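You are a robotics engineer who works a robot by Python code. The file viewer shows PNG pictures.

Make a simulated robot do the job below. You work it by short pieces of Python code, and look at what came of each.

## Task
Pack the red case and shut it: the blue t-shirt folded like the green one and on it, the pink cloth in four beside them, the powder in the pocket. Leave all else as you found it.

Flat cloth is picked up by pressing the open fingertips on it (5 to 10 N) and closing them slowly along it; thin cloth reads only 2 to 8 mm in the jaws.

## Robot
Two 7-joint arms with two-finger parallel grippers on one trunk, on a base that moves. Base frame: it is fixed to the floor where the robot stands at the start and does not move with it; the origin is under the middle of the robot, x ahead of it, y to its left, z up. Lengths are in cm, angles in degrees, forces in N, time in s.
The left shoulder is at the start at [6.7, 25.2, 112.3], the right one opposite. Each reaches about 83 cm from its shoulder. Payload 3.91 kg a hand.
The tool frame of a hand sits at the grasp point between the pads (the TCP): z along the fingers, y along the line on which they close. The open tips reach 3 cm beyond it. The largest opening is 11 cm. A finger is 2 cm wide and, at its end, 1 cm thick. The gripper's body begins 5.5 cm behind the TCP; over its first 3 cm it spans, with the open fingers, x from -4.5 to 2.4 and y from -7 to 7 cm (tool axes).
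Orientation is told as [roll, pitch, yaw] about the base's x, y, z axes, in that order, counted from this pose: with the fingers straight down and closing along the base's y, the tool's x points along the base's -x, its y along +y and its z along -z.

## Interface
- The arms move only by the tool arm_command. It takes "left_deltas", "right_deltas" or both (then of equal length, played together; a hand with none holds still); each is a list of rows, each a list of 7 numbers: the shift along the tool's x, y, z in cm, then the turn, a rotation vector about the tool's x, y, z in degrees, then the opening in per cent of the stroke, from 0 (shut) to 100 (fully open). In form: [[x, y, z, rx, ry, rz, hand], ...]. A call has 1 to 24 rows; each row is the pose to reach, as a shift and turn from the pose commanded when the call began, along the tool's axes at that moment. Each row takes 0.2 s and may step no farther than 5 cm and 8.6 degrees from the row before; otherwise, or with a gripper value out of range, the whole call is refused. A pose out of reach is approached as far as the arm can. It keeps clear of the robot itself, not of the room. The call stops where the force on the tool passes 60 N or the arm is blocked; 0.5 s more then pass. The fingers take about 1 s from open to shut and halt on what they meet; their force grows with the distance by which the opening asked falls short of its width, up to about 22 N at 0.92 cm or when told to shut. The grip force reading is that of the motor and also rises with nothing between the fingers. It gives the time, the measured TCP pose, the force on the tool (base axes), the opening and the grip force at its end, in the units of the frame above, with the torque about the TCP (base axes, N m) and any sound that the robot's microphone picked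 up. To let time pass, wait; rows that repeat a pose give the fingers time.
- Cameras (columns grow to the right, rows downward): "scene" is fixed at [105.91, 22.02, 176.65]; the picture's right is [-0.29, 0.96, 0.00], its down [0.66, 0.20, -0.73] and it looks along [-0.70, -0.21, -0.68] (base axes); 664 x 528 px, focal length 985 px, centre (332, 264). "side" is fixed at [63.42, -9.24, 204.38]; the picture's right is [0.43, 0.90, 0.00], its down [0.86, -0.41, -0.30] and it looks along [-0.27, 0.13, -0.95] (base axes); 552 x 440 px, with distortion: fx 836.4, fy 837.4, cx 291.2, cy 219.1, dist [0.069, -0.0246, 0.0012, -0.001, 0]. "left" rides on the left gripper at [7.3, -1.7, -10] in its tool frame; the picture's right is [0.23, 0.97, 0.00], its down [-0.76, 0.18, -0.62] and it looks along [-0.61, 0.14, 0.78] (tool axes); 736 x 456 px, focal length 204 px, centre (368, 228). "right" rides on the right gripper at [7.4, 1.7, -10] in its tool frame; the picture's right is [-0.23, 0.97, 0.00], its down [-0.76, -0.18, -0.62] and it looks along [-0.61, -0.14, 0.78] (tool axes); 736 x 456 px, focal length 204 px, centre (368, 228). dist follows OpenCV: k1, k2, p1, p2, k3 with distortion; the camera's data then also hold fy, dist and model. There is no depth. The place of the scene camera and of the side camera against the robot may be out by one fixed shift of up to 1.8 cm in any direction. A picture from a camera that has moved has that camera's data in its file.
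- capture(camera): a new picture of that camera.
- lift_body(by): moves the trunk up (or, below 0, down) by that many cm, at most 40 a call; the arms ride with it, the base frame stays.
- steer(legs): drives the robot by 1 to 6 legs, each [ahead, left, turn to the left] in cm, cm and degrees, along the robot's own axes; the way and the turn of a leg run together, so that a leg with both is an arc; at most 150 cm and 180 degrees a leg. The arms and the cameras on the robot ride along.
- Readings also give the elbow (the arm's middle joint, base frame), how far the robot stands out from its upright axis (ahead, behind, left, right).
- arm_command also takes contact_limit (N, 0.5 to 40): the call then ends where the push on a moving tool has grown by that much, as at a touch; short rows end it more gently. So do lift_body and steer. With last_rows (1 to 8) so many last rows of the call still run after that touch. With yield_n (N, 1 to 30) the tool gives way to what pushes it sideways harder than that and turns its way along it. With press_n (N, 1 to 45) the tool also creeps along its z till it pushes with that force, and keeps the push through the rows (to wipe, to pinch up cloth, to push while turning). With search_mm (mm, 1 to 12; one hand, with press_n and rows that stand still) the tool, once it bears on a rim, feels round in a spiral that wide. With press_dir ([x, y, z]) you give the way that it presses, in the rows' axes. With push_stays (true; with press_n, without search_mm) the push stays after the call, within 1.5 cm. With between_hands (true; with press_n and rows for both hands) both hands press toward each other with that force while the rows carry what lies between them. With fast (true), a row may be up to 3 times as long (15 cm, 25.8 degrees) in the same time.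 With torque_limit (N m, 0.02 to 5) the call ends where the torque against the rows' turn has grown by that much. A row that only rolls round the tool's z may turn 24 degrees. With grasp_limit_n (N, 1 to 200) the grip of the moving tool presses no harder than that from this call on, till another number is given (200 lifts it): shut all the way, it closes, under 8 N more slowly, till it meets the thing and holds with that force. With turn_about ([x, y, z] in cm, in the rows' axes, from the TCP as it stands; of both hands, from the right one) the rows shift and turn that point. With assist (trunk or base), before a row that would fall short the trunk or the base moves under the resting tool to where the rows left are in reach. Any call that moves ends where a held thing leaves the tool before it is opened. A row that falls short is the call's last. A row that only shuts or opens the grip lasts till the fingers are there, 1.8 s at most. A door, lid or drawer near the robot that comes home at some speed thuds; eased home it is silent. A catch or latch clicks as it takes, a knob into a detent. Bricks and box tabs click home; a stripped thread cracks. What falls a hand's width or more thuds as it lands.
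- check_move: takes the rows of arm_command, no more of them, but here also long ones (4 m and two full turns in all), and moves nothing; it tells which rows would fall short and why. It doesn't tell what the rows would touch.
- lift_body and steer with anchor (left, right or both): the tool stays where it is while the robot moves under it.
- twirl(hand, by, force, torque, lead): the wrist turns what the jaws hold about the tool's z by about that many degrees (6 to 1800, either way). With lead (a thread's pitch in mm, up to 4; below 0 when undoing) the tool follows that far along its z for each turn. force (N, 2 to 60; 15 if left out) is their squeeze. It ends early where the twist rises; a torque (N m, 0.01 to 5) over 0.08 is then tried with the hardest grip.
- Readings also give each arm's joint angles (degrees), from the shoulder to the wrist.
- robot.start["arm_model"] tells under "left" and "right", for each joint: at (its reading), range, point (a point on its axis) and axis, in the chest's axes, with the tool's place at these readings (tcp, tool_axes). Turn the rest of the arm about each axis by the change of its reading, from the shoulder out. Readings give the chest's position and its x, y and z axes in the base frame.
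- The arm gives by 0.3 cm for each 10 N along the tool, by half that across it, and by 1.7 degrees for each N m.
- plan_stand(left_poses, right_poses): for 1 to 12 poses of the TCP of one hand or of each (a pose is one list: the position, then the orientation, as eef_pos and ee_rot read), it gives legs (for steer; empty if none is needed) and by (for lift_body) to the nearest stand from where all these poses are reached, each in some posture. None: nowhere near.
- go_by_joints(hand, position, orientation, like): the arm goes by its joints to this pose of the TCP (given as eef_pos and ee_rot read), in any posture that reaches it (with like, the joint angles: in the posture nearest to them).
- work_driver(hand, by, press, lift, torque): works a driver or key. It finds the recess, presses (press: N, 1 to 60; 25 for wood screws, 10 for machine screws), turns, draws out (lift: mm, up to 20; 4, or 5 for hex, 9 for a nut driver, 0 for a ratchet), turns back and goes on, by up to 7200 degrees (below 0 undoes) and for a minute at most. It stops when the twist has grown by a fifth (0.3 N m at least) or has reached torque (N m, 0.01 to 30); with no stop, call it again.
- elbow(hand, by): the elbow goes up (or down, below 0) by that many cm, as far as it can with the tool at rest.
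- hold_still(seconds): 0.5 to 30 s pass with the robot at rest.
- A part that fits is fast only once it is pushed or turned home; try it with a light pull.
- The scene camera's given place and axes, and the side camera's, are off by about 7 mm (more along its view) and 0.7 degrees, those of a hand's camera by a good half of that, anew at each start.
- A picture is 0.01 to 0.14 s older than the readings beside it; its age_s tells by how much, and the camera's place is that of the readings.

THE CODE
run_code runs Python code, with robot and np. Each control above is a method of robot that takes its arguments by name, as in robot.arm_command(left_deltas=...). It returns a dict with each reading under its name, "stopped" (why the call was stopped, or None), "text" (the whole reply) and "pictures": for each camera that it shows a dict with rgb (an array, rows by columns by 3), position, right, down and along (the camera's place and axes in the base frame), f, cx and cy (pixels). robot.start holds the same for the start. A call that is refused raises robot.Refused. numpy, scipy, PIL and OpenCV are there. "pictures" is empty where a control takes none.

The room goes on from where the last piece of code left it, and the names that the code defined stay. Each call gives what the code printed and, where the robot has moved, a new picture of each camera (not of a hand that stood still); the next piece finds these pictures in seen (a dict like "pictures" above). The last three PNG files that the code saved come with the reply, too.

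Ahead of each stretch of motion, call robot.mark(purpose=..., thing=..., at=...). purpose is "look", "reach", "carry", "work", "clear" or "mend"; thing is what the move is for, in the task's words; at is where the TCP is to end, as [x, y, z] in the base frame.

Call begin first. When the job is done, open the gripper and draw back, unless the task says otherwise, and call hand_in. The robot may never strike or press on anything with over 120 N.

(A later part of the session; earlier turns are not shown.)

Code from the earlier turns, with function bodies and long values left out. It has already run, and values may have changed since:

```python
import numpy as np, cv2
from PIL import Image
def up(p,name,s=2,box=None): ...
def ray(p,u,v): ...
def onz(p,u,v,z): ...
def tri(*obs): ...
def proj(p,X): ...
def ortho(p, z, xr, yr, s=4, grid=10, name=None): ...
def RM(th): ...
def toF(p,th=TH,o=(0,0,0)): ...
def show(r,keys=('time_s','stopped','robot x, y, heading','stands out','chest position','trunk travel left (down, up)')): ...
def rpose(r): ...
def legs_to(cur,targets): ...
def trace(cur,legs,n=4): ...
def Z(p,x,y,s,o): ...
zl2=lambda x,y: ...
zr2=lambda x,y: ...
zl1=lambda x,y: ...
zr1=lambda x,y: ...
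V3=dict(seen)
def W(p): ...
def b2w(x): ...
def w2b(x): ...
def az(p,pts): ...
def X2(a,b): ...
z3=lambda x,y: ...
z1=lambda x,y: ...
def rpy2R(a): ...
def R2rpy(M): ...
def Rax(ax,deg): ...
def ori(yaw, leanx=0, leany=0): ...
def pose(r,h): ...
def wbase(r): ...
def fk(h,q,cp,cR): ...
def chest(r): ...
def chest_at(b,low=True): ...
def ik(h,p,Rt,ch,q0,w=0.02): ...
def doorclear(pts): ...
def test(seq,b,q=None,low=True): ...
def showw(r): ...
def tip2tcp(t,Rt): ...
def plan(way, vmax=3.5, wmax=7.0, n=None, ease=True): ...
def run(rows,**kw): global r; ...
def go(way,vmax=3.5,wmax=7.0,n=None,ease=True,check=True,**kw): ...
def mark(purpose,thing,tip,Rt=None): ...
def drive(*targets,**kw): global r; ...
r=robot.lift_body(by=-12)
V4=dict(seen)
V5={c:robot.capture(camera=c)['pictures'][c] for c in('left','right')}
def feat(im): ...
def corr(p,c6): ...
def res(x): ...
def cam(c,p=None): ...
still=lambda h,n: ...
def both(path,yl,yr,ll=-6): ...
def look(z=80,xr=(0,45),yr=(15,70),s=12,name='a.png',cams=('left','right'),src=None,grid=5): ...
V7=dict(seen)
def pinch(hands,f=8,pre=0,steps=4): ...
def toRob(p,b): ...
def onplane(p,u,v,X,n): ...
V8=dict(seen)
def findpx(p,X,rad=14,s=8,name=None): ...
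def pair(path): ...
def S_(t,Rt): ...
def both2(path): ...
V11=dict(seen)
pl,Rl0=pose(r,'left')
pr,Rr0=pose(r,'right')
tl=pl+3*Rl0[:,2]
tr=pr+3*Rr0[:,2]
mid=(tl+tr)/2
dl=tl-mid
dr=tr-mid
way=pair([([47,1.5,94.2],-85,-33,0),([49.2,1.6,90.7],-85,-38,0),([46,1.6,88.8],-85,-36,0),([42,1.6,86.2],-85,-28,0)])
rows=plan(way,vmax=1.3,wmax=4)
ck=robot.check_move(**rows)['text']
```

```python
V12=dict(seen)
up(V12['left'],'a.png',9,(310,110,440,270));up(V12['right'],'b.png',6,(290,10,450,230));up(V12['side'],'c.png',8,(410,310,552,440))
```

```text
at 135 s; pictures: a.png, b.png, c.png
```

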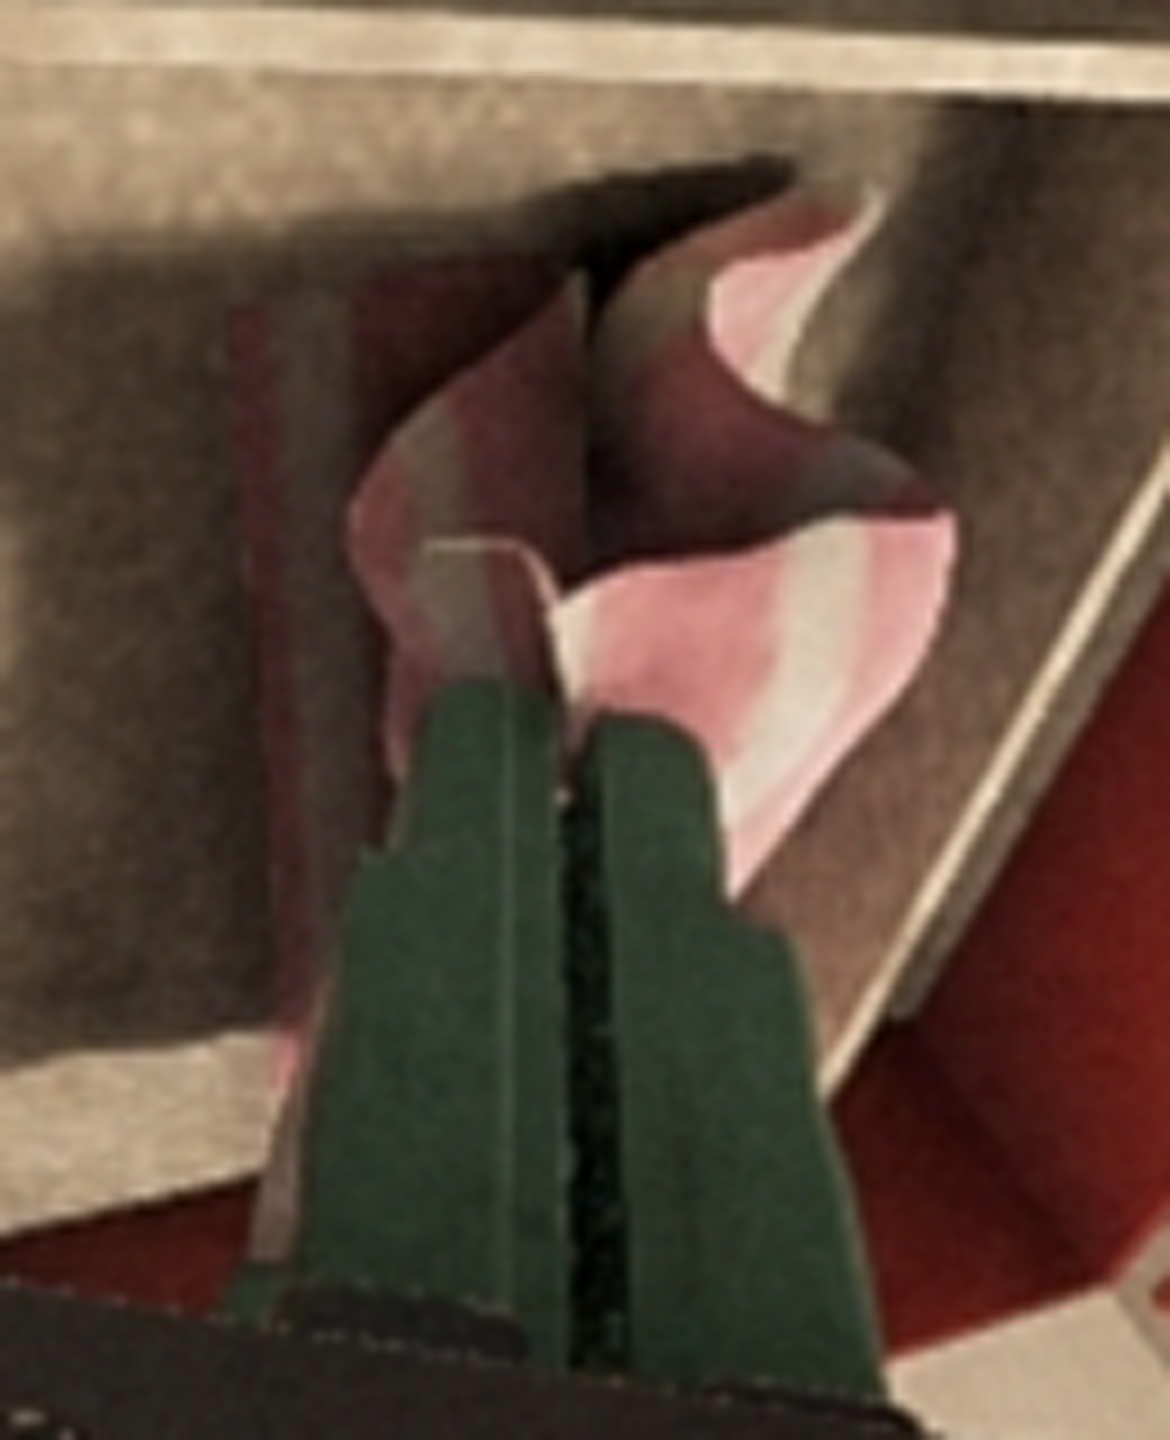

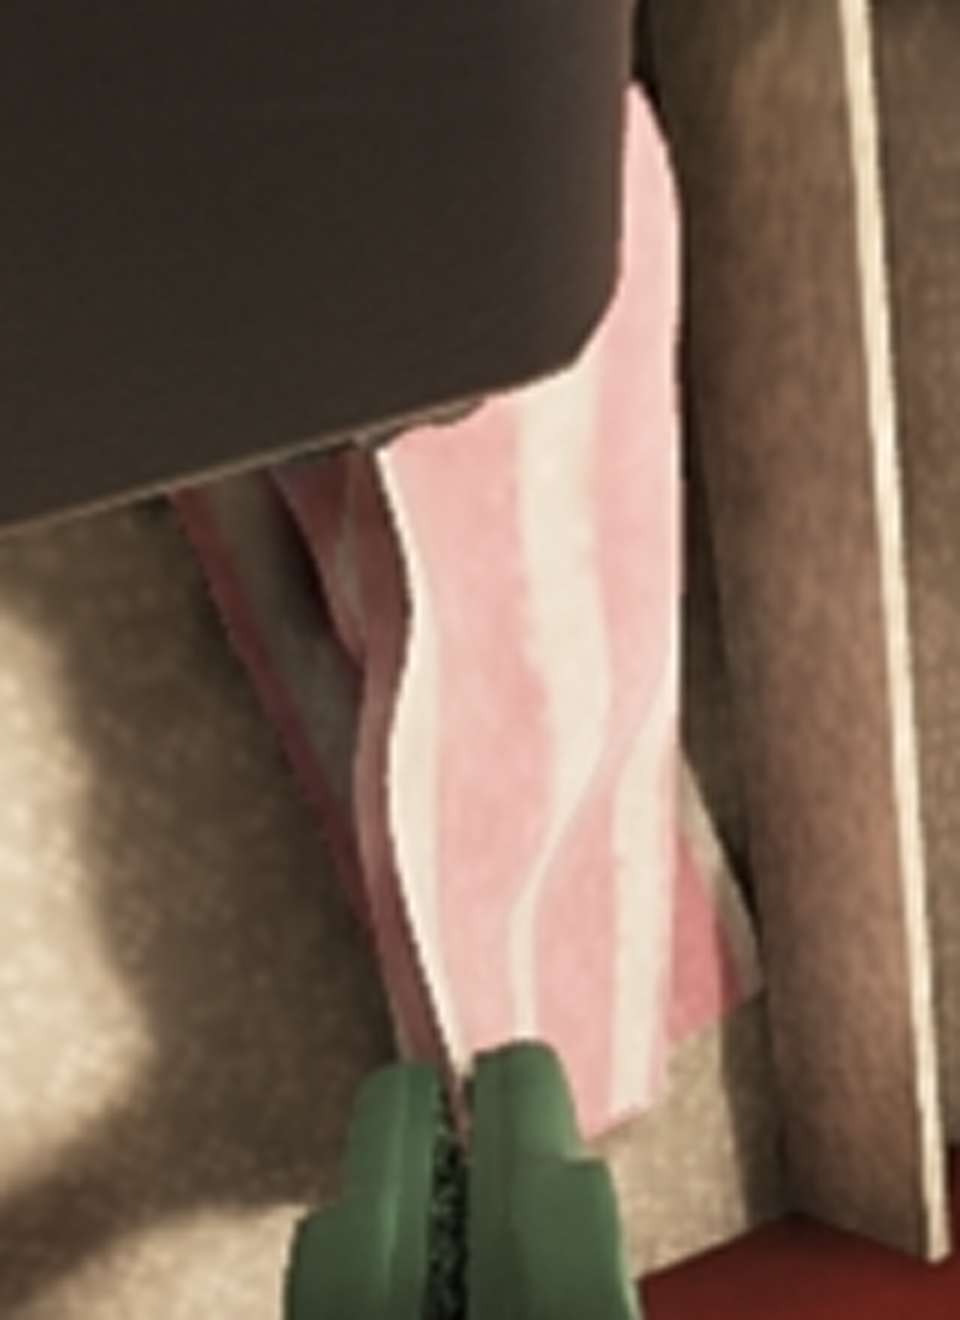

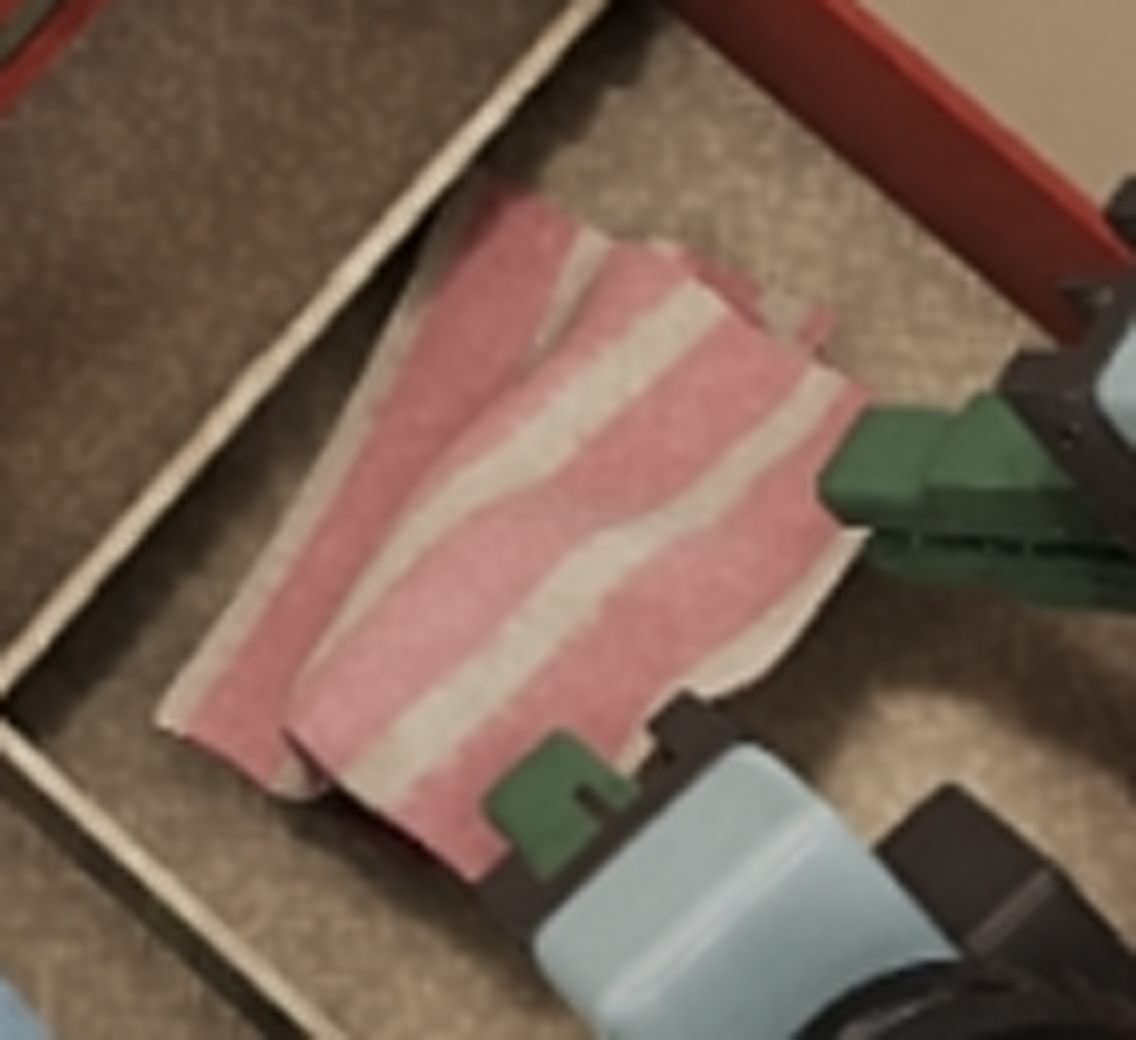

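```python
mark('mend','pink cloth',[54,5.8,95.3])
way=pair([([43.5,1.5,92],-85,-32,0),([47,1.4,95.6],-85,-38,0),([54,1.3,95.3],-85,-45,0)])
rows=plan(way,vmax=1.8,wmax=4);print(len(rows['left_deltas']));ck=robot.check_move(**rows)['text'];print(ck)
if 'every row is in reach' in ck:
    run(rows);look(85,(35,67),(-14,18),16,cams=('left','right','side'))
```

```text
13
every row is in reach
t 137.6 stopped None base [-24.    5.1   0. ]
left [51.94  6.13 97.39] tip [54.04  5.58 95.32] [ 45.7  -8.2 -96.8] F [ 0.1  0.2 -0.2] gap 0.19 22.0 elb [ 16.  31. 110.] [113.7, 6.3, -85.1, 55.3, 54.1, -54.3, -35.0]
right [51.83 -3.61 97.32] tip [53.89 -2.93 95.25] [ 45.9   8.3 -79.9] F [ 0.3 -0.2  0.1] gap 0.26 22.3 elb [ 15. -27. 117.] [127.5, 16.3, -112.3, 64.7, -104.9, 37.8, -33.3]
  > left joints allow a turn about the tool's z of: [140.0, -240.0]
  > right joints allow a turn about the tool's z of: [240.0, -140.0]
  > stops so far: 1
at 138 s; pictures: scene, right, left, side, a.png
```

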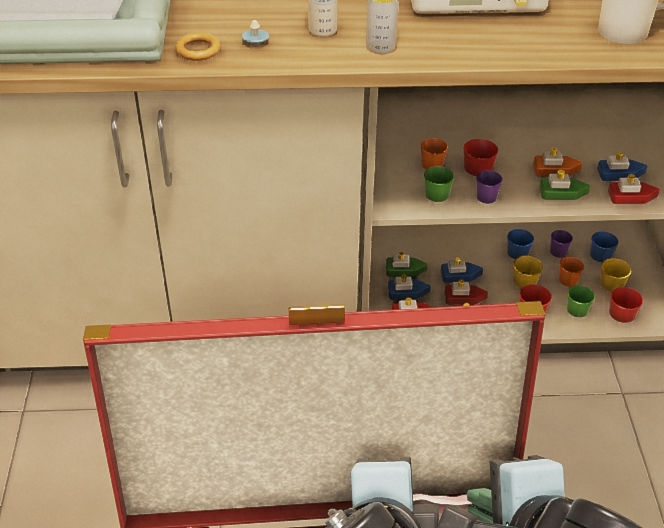

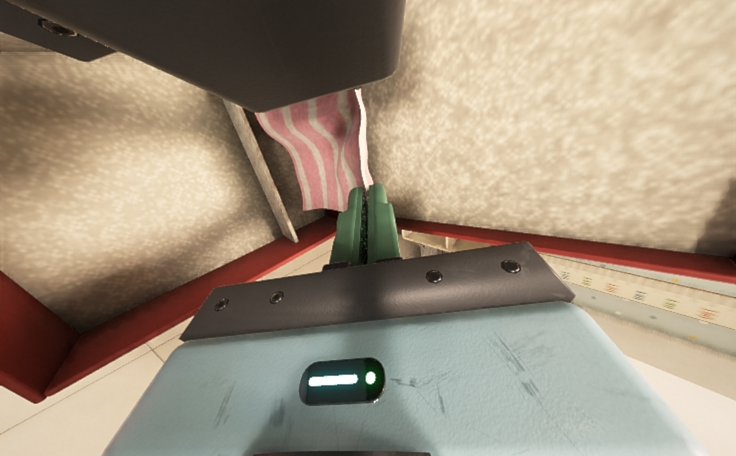

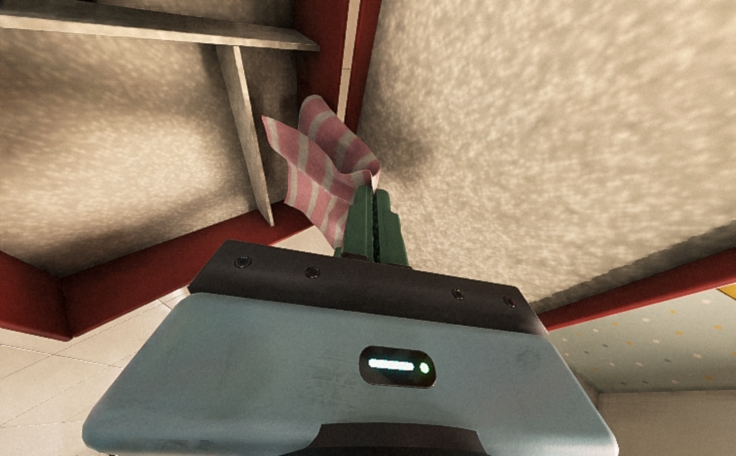

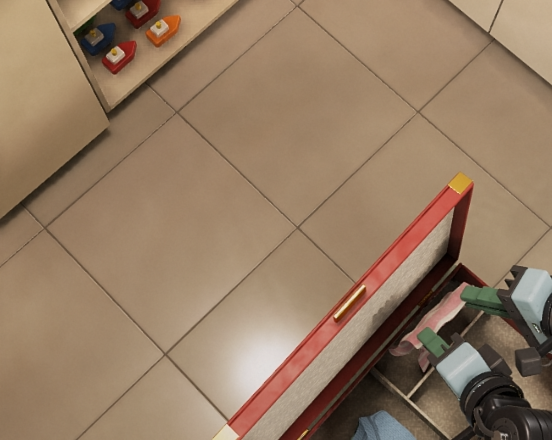

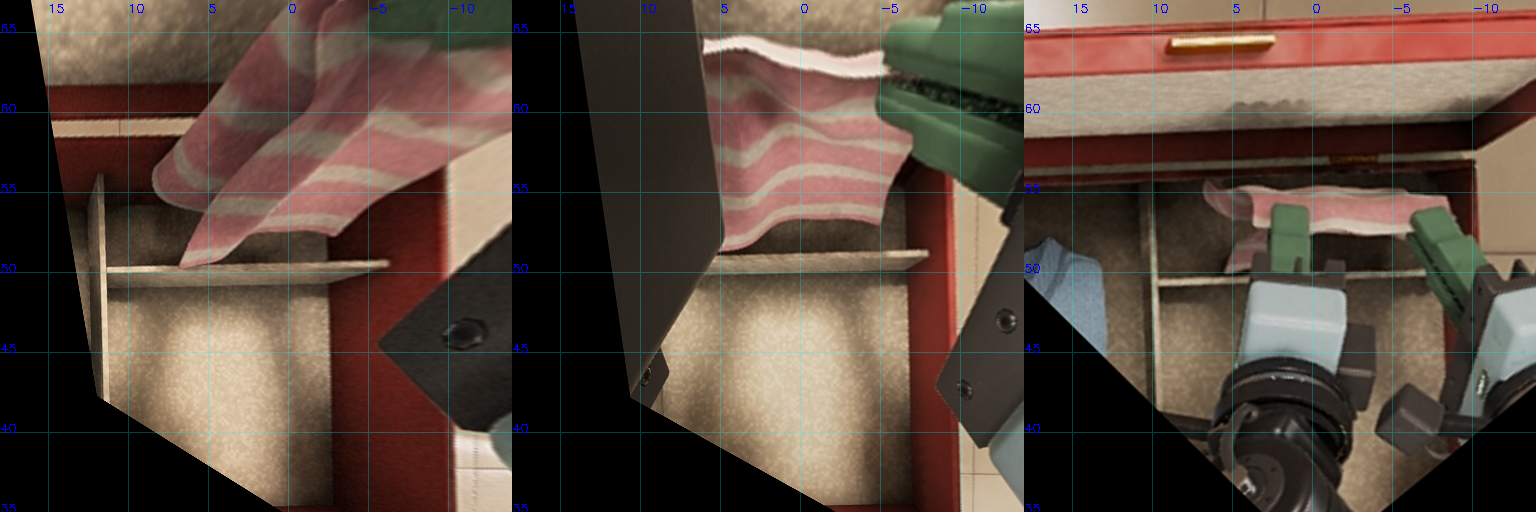

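```python
mark('mend','pink cloth',[39.5,5.8,84.5])
way=pair([([55.3,1.3,94.4],-85,-45,0),([55,1.3,92],-85,-45,0),([51,1.4,90.8],-85,-43,0),([46,1.5,89.2],-85,-39,0),([42,1.5,87.2],-85,-33,0),([39.3,1.5,84.5],-85,-24,0)])
rows=plan(way,vmax=1.3,wmax=4);print(len(rows['left_deltas']));ck=robot.check_move(**rows)['text'];print(ck)
if 'every row is in reach' in ck:
    run(rows);look(81,(28,60),(-14,18),16,cams=('left','right','side'))
    up(cam('left'),'b.png',7,(310,110,470,270))
```

```text
19
every row is in reach
t 142.1 stopped None base [-24.    5.1   0. ]
left [38.09  6.32 87.11] tip [39.29  5.79 84.41] [ 24.   -9.7 -93.1] F [ 0.  -0.2 -0.1] gap 0.19 22.0 elb [ 15.  36. 106.] [106.9, 15.9, -88.1, 81.1, 61.6, -68.4, -21.8]
right [38.04 -3.45 87.44] tip [39.21 -2.8  84.76] [ 24.2  11.2 -84.1] F [0.3 0.2 0.4] gap 0.26 22.2 elb [ 14. -31. 116.] [126.6, 23.5, -116.6, 88.4, -99.8, 46.0, -21.7]
  > left joints allow a turn about the tool's z of: [160.0, -240.0]
  > right joints allow a turn about the tool's z of: [200.0, -150.0]
  > stops so far: 1
at 142 s; pictures: scene, right, left, side, a.png, b.png
```

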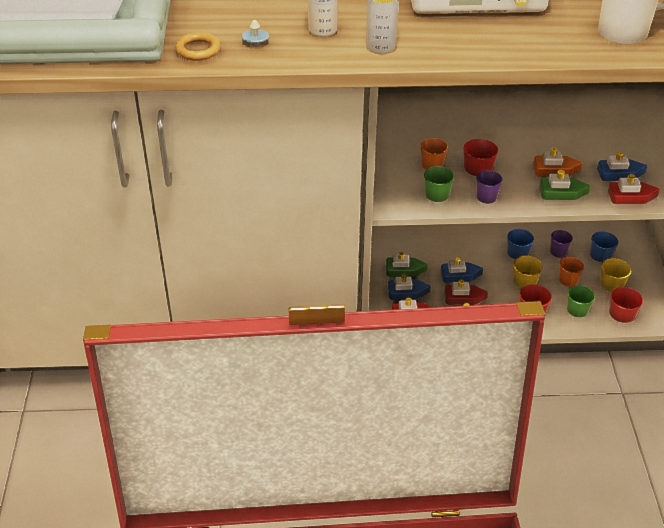

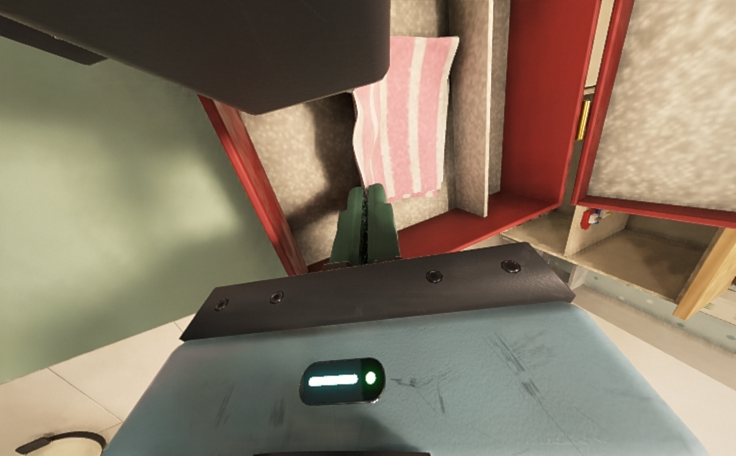

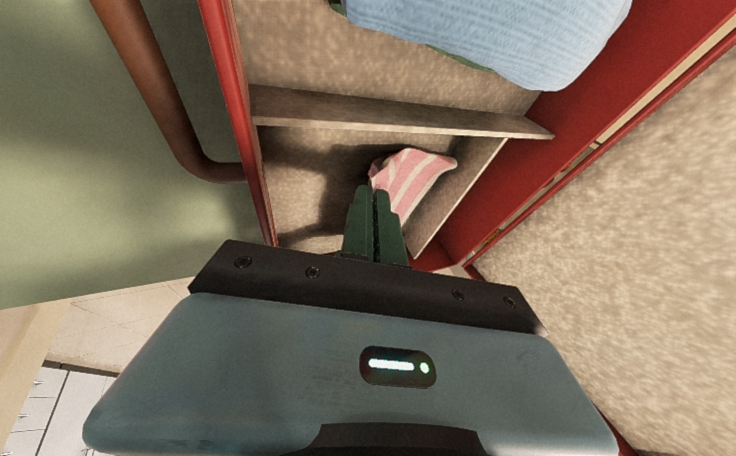

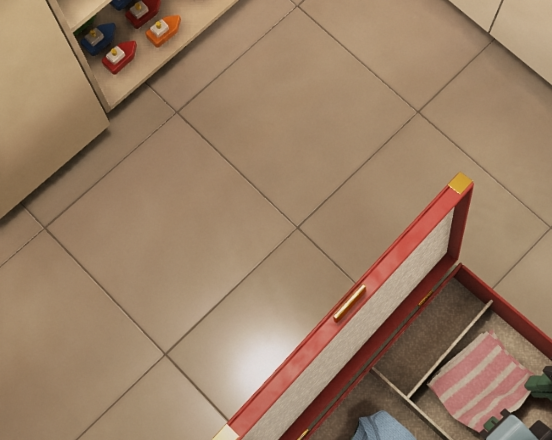

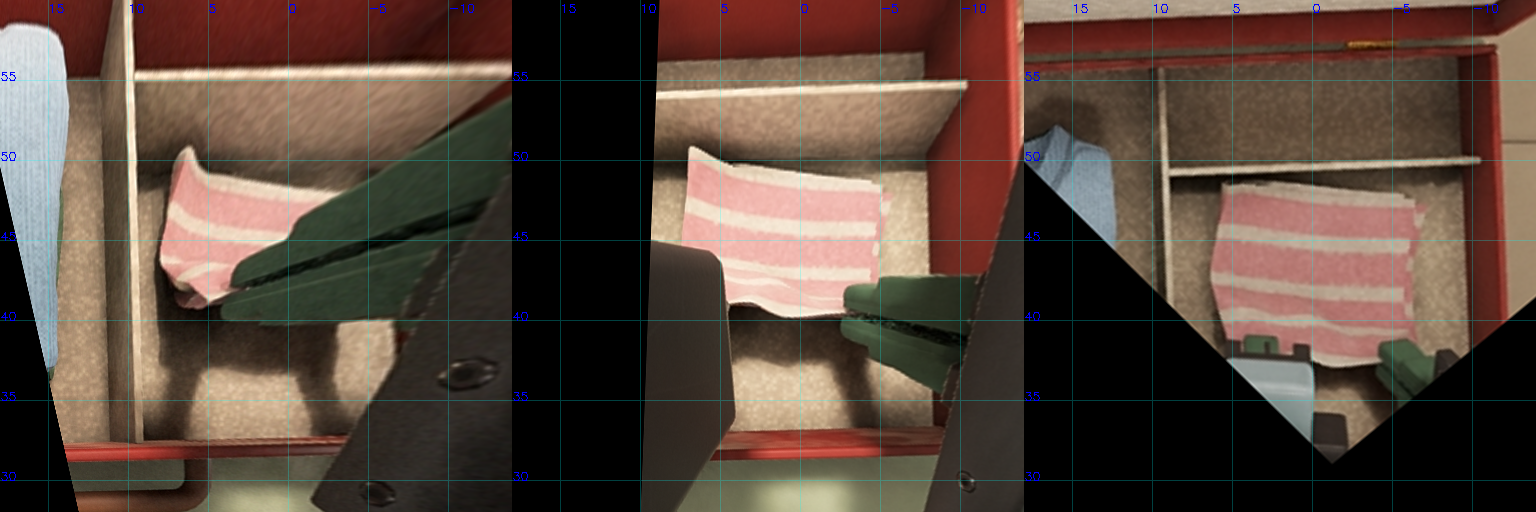

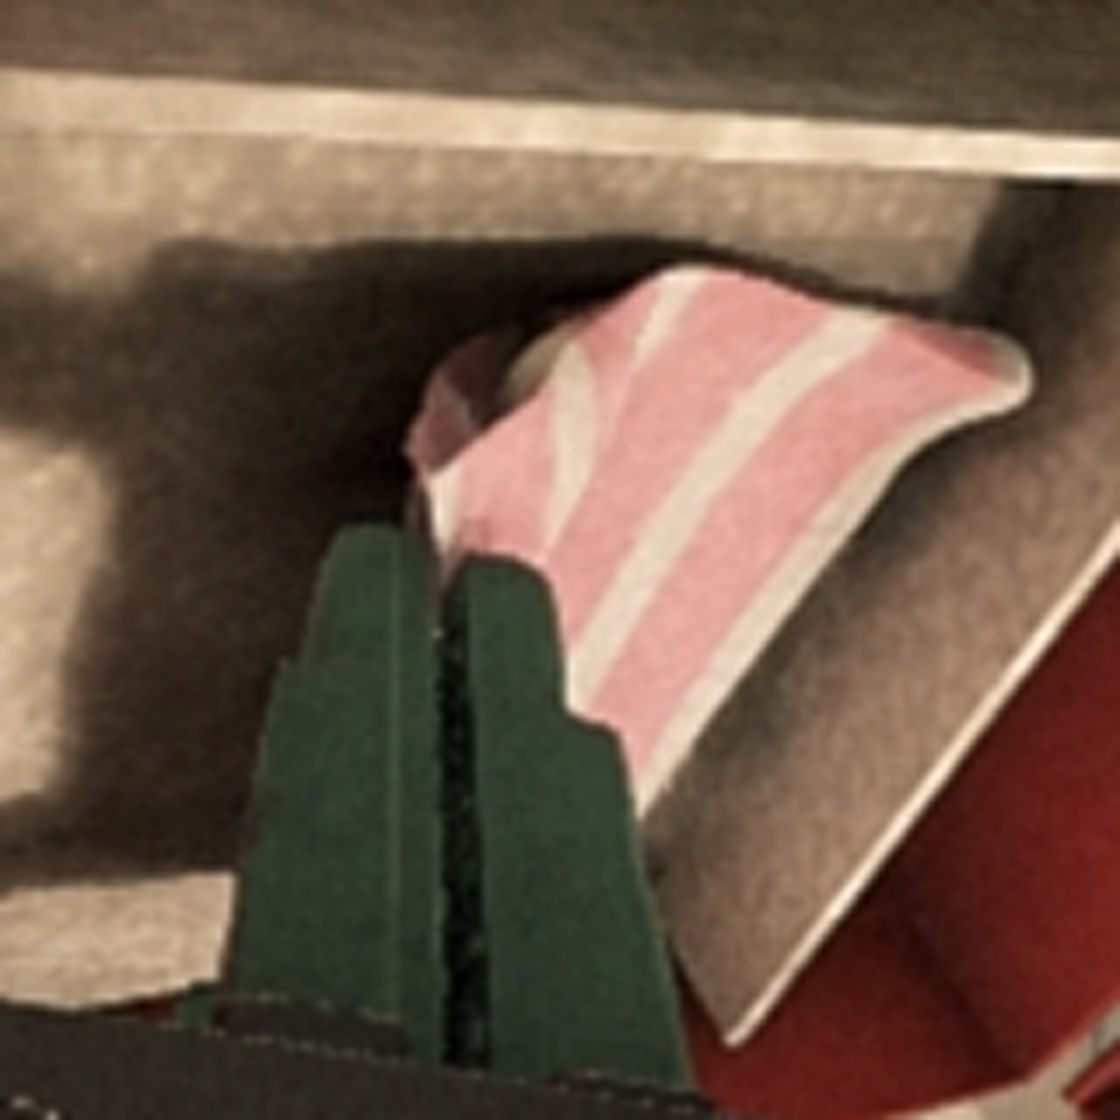

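```python
mark('carry','pink cloth',[37.7,5.8,81.7])
go(pair([([37.6,1.5,81.7],-84,-18,0)]),vmax=1.1,wmax=3,check=False)
mark('clear','pink cloth',[33,12,96])
run({'left_deltas':[[0,0,0,0,0,0,1.7/11*100]],'right_deltas':[[0,0,0,0,0,0,1.7/11*100]]})
w=pair([([36.7,1.5,85],-84,-15,2.0)])
way={'left':w['left']+[([35.5,8,91],ori(-80,-12,7),3),([31,15,97],ori(-55,-8,0),5)],'right':w['right']+[([36,-3.5,91],ori(-80,-12,-9),2),([35,-4,98],ori(-55,-10,0),2)]}
rows=plan(way,vmax=3);print(len(rows['left_deltas']));ck=robot.check_move(**rows)['text'];print(ck)
if 'every row is in reach' in ck:
    run(rows);look(80.8,(28,60),(-14,18),16,cams=('left','right','side'))
```

```text
rows 6
t 143.8 stopped None base [-24.    5.1   0. ]
left [36.72  6.36 84.46] tip [37.66  5.83 81.66] [ 18.5 -10.2 -91.7] F [ 0.2 -0.1  0.2] gap 0.19 21.8 elb [ 15.  36. 105.] [104.4, 15.3, -87.7, 79.4, 64.8, -69.2, -23.0]
right [36.78 -3.4  84.75] tip [37.69 -2.72 81.97] [ 19.1  11.7 -83.9] F [1.  0.3 3.3] gap 0.26 22.2 elb [ 14. -31. 114.] [123.4, 23.2, -116.0, 86.4, -95.1, 46.8, -26.8]
  > left joints allow a turn about the tool's z of: [150.0, -240.0]
  > right joints allow a turn about the tool's z of: [200.0, -140.0]
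  > stops so far: 1
t 144.3 stopped None base [-24.    5.1   0. ]
left [36.73  6.35 84.34] tip [37.67  5.82 81.54] [ 18.5 -10.2 -91.7] F [ 0.1 -0.1  0.5] gap 1.68 0.0 elb [ 15.  36. 105.] [104.3, 15.3, -87.8, 79.4, 64.7, -69.1, -23.0]
right [36.8  -3.4  84.49] tip [37.69 -2.72 81.71] [ 18.5  11.8 -84. ] F [ 0.1 -0.3  0.2] gap 1.67 0.0 elb [ 15. -31. 114.] [123.1, 23.1, -115.9, 85.8, -94.4, 47.0, -27.6]
  > left joints allow a turn about the tool's z of: [150.0, -240.0]
  > right joints allow a turn about the tool's z of: [200.0, -140.0]
  > stops so far: 1
10
every row is in reach
t 146.7 stopped None base [-24.    5.1   0. ]
left [ 30.6   15.03 100.06] tip [31.02 15.02 97.09] [  6.5  -4.7 -54.9] F [-0.1 -0.2  0.1] gap 4.9 0.1 elb [ 14.  42. 113.] [118.4, 25.9, -79.6, 94.1, 83.8, -97.5, 12.6]
right [ 34.4   -3.95 101.02] tip [34.93 -3.96 98.07] [  8.2  -6.  -55.6] F [ 0.  -0.2  0.3] gap 1.96 0.1 elb [ 13. -29. 123.] [139.5, 19.6, -109.1, 84.4, -77.6, 76.5, -63.5]
  > left joints allow a turn about the tool's z of: [180.0, -160.0]
  > right joints allow a turn about the tool's z of: [250.0, -110.0]
  > stops so far: 1
at 147 s; pictures: scene, right, left, side, a.png
```

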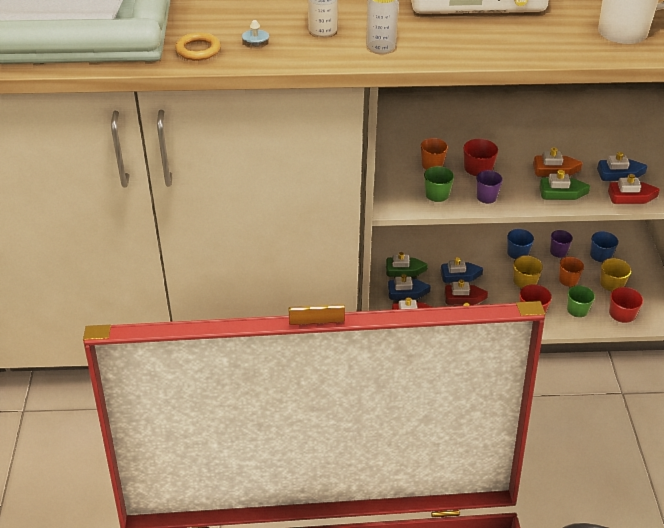

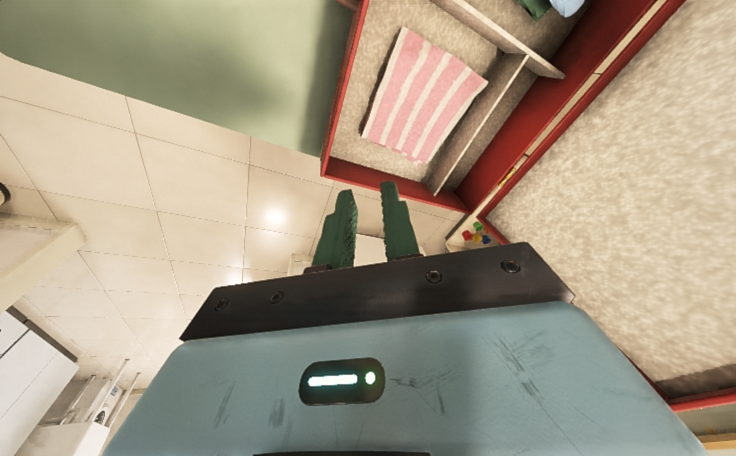

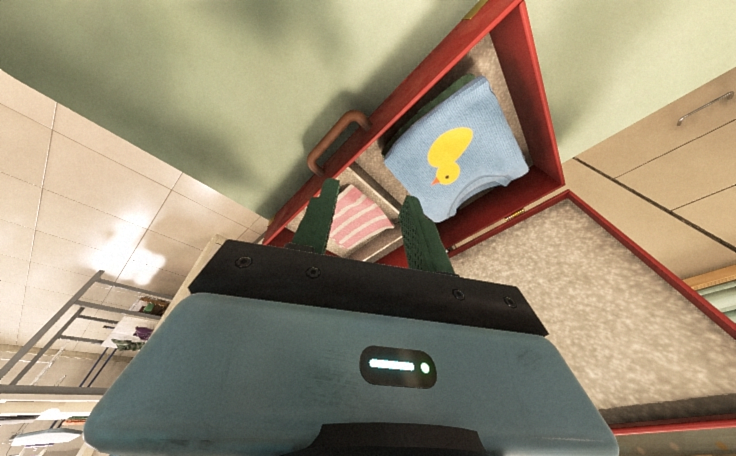

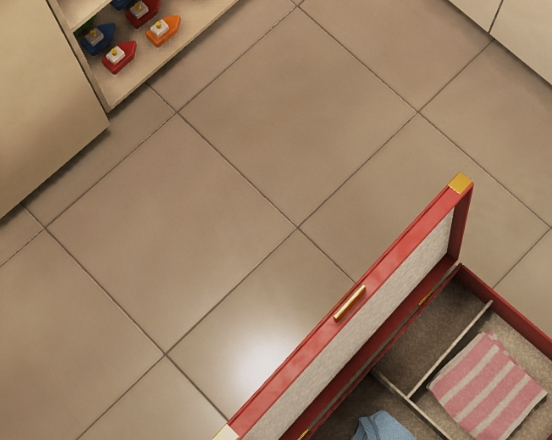

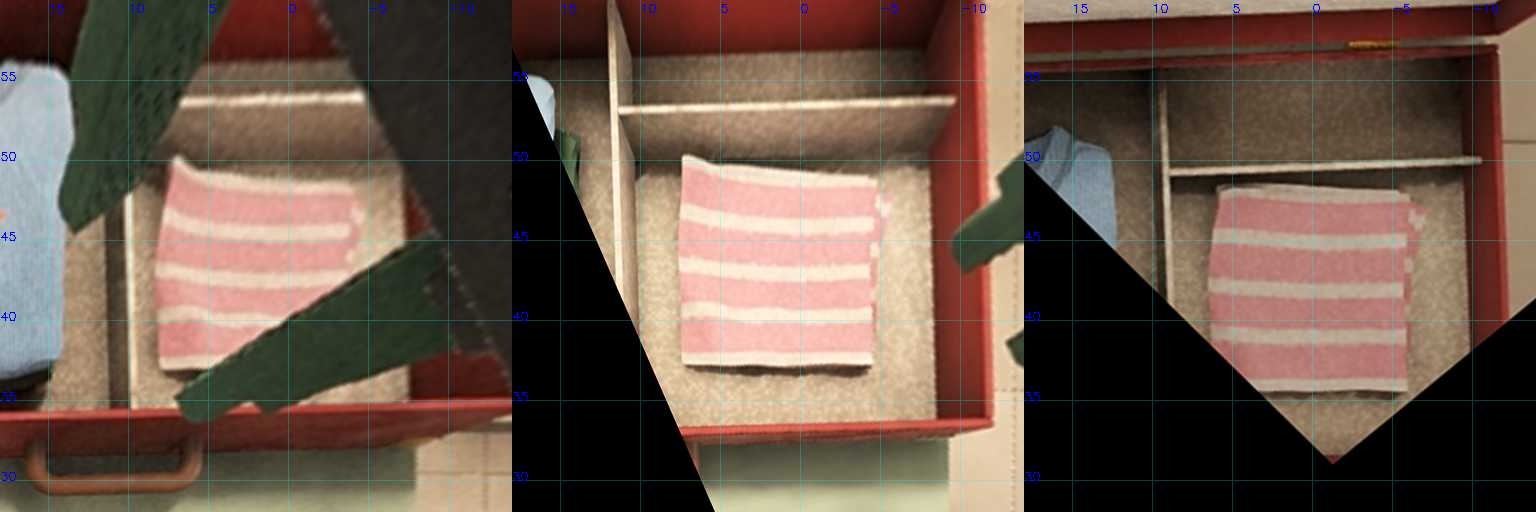

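```python
V13=dict(seen)
src=[('left',V7['left']),('right',V5['right']),('left',V8['left']),('right',V4['right']),('left',V3['left']),('left',V11['left'])]
out=[]
for z in(82.6,83.4):
    out.append(np.hstack([ortho(cam(c,p),z,(0,15),(29,45),18,2) for c,p in src[:5]]))
Image.fromarray(np.vstack(out)).save('a.png')
ims=[ortho(cam(c,p),84.6,(44,62),(-12,16),20,2) for c,p in(('right',V13['right']),('left',V12['left']),('side',V13['side']))]
ims2=[ortho(cam(c,p),86.4,(44,62),(-12,16),20,2) for c,p in(('right',V13['right']),('left',V12['left']),('side',V13['side']))]
Image.fromarray(np.vstack([np.hstack(ims),np.hstack(ims2)])).save('b.png')
```

```text
at 147 s; pictures: a.png, b.png
```

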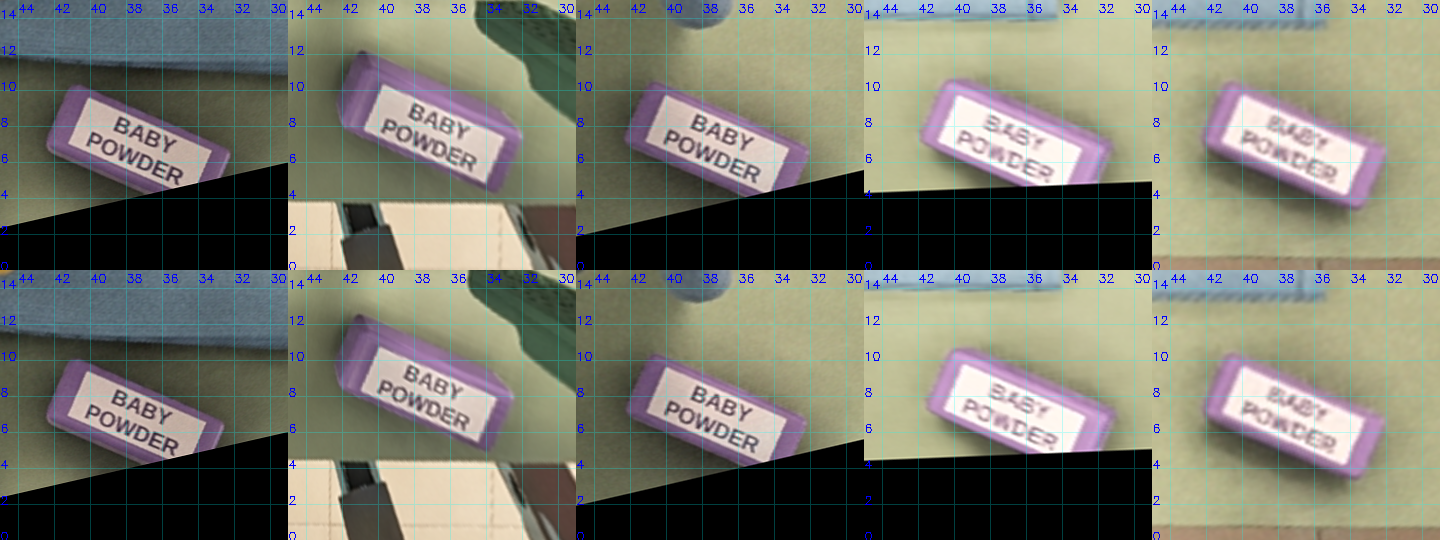

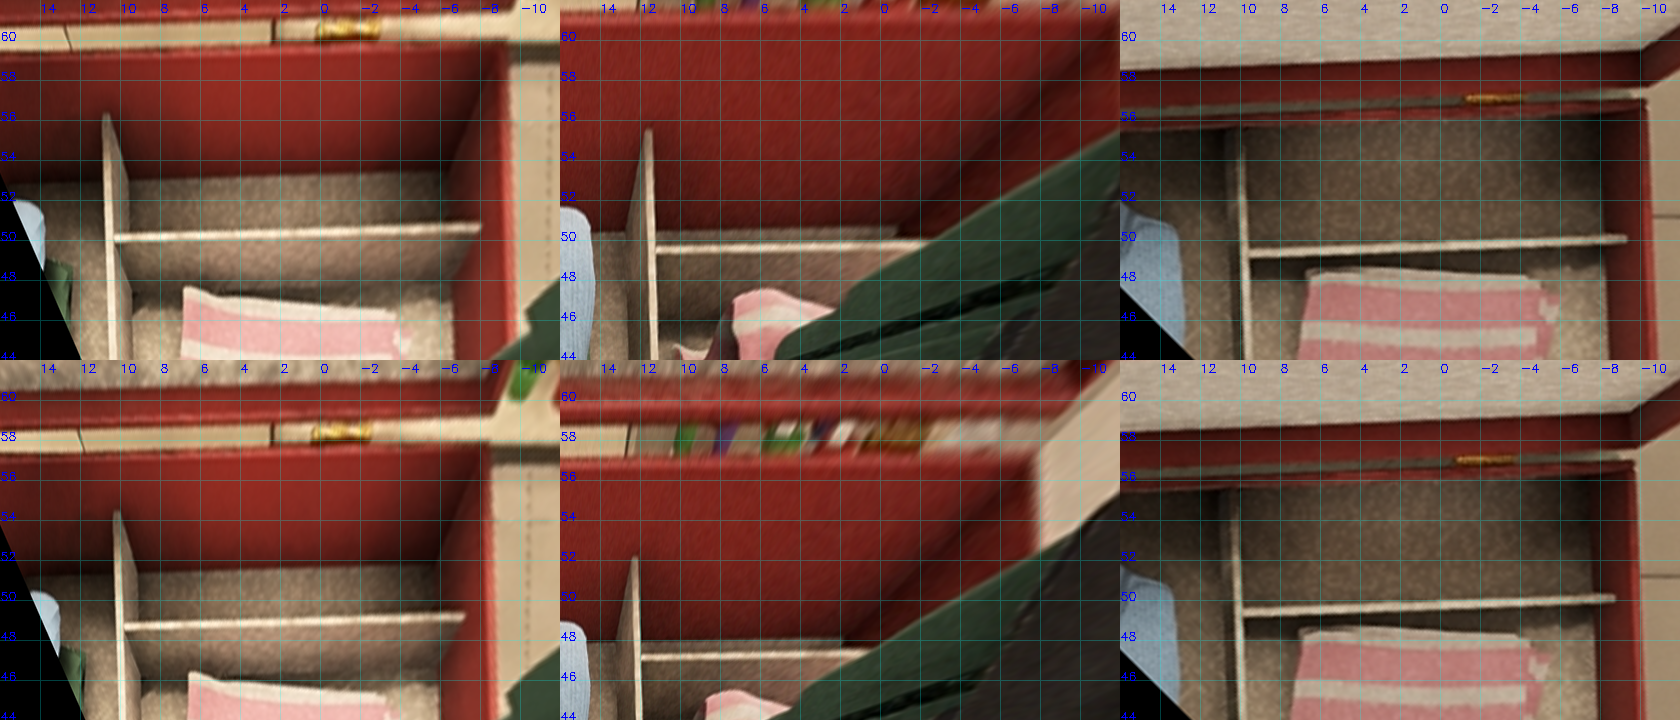

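```python
mark('reach','powder',[6.9,37.2,80.7])
drive((-24,15,0),(-18.5,23,0))
Rp=Rax([0,0,1],-24.3)@ori(0,-14)
way={'left':[([34,40,98],ori(-35,-8),5),([32,45,98],ori(-20,-8),5)],'right':[([21,22,97],ori(-38,-11),7),([6.3,37.3,88],Rp,11)]}
rows=plan(way,vmax=3.4);print(len(rows['left_deltas']));ck=robot.check_move(**rows)['text'];print(ck)
if r['stopped'] is None and 'every row is in reach' in ck:
    run(rows);look(82.6,(-2,16),(27,47),30,cams=('right',),grid=2)
```

```text
t 149.5 stopped None base [-18.2  23.4  -0.1]
left [ 36.34  33.11 100.03] tip [36.75 33.09 97.06] [  6.3  -4.7 -55.1] F [0.4 0.3 0.1] gap 4.9 0.0 elb [ 20.  60. 113.] [118.4, 25.9, -79.5, 94.1, 83.8, -97.5, 12.5]
right [ 40.13  14.11 100.97] tip [40.66 14.1  98.02] [  8.2  -6.  -55.8] F [ 0.1 -0.   0.3] gap 1.96 0.0 elb [ 19. -11. 123.] [139.5, 19.7, -109.1, 84.4, -77.6, 76.4, -63.3]
  > stops so far: 1
16
right hand would fall short: row 15, 16 (row 15: the arm would meet the robot's body; short by 2.6 cm and 2.0 degrees; the last pose is in reach with the trunk moved by 10.0 cm; with assist the robot looks for a place from which the rows are in reach)
at 150 s; pictures: scene, right, left, side
```

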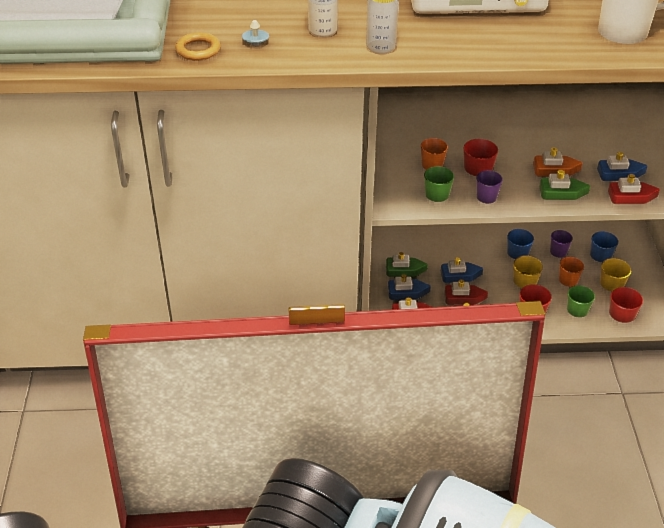

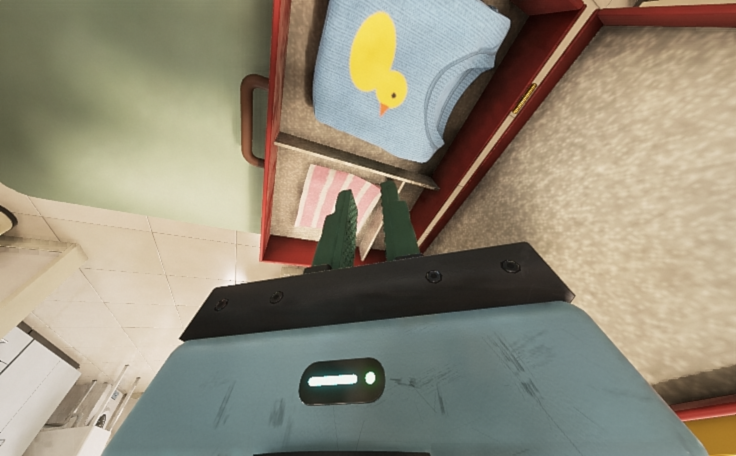

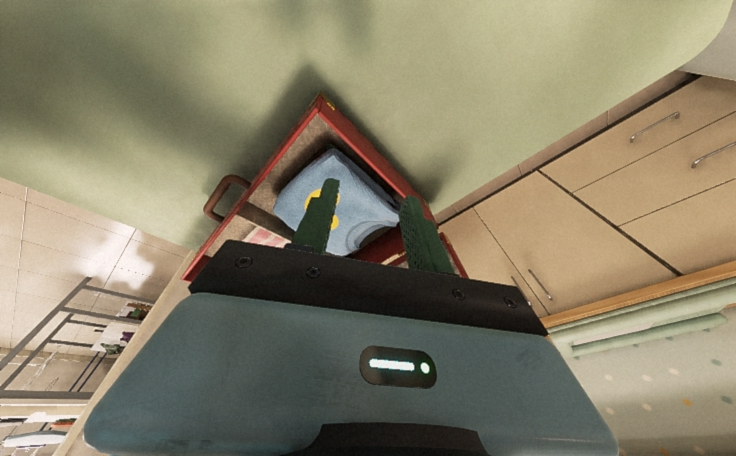

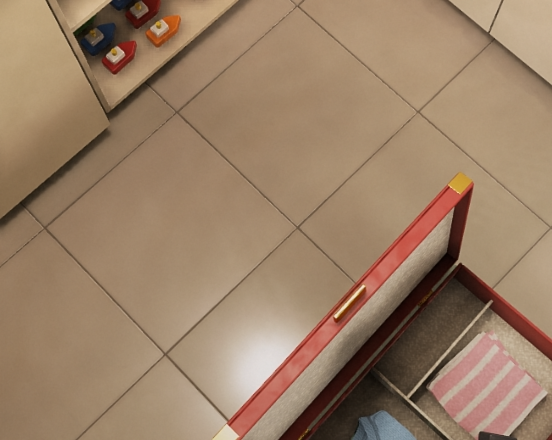

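```python
q={h:np.array(r[h+'_joint angles']) for h in('left','right')}
for ln in(-12,-10,-8,-6):
    Rp=Rax([0,0,1],-24.3)@ori(0,ln)
    way={'left':[([34,40,98],ori(-35,-8),5),([32,45,98],ori(-20,-8),5),(None,None,None)],'right':[([22,23,95],ori(-38,-10),7),([8,36.7,86],Rp,11),([6.9,37.2,80.7],Rp,11)]}
    rows=plan(way,vmax=3.4);ck=robot.check_move(**rows)['text'];print(ln,ck[:200])
    test([('pocket',None,S_([53.3,1.2,81.3],ori(1.3,ln))),('above',None,S_([53,1.2,89],ori(1.3,ln)))],wbase(r),q)
```

```text
-12 right hand would fall short: row 14, 15, 16, 17 (row 14: the arm would meet the robot's body; short by 0.9 cm and 1.0 degrees; the last pose is in reach with the trunk moved by 5.0 cm; with assist the
[-18.23748748  23.3670255   -0.1       ]
pocket | [ 117   18 -111   47  -82   63 -152] e0.0 elb[ 21 -10 111]
above | [ 124   21 -110   52  -81   70 -151] e0.0 elb[ 20 -11 115]
-10 every row is in reach
[-18.23748748  23.3670255   -0.1       ]
pocket | [ 116   16 -110   42  -81   66 -155] e0.0 elb[ 21  -9 110]
above | [ 124   19 -109   48  -79   72 -153] e0.0 elb[ 21 -10 115]
-8 every row is in reach
[-18.23748748  23.3670255   -0.1       ]
pocket | [ 115   14 -109   37  -79   69 -159] e0.0 elb[ 21  -7 110]
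above | [ 123   17 -108   44  -78   75 -156] e0.0 elb[ 21  -9 114]
-6 every row is in reach
[-18.23748748  23.3670255   -0.1       ]
pocket | [ 114   11 -108   30  -78   72 -162] e0.0 elb[ 21  -5 109]
above | [ 122   15 -107   39  -77   78 -159] e0.0 elb[ 21  -8 114]
at 150 s; pictures: scene, side
```

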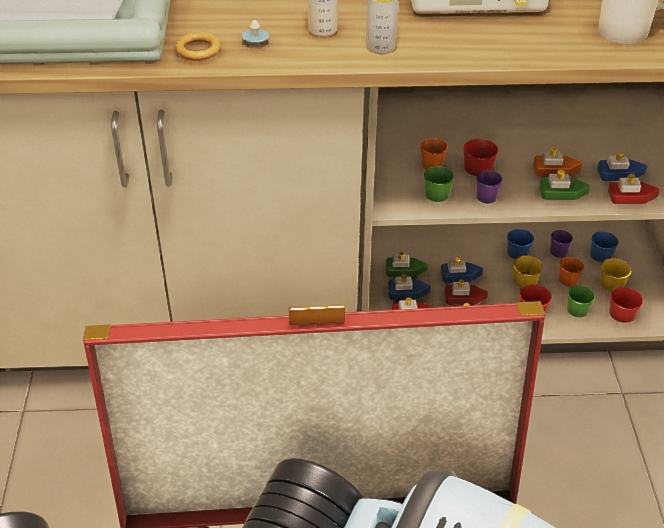

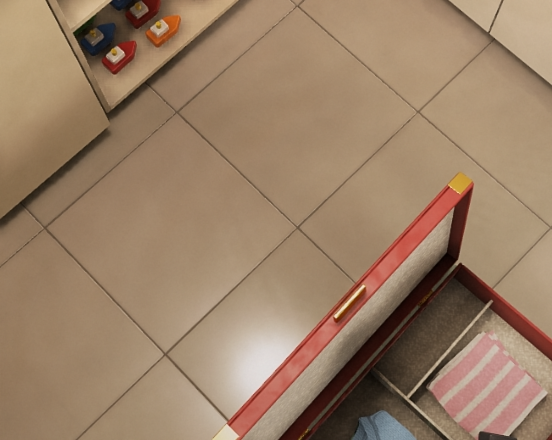

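```python
LN=-9;Rp=Rax([0,0,1],-24.3)@ori(0,LN)
way={'left':[([34,40,98],ori(-35,-8),5),([32,45,98],ori(-20,-8),5)],'right':[([22,23,95],ori(-38,-10),7),([7.2,37.1,85],Rp,11)]}
rows=plan(way,vmax=3.4);ck=robot.check_move(**rows)['text'];print(ck)
if 'every row is in reach' in ck:
    run(rows)
    p=cam('right');im=ortho(p,82.6,(-2,16),(27,47),40,2)
    Image.fromarray(im).save('a.png')
```

```text
right hand would fall short: row 15 (row 15: the arm would meet the robot's body; short by 1.3 cm and 1.0 degrees; the last pose is in reach with the trunk moved by 5.0 cm; with assist the robot looks for a place from which the rows are in reach)
at 150 s; pictures: scene, side
```

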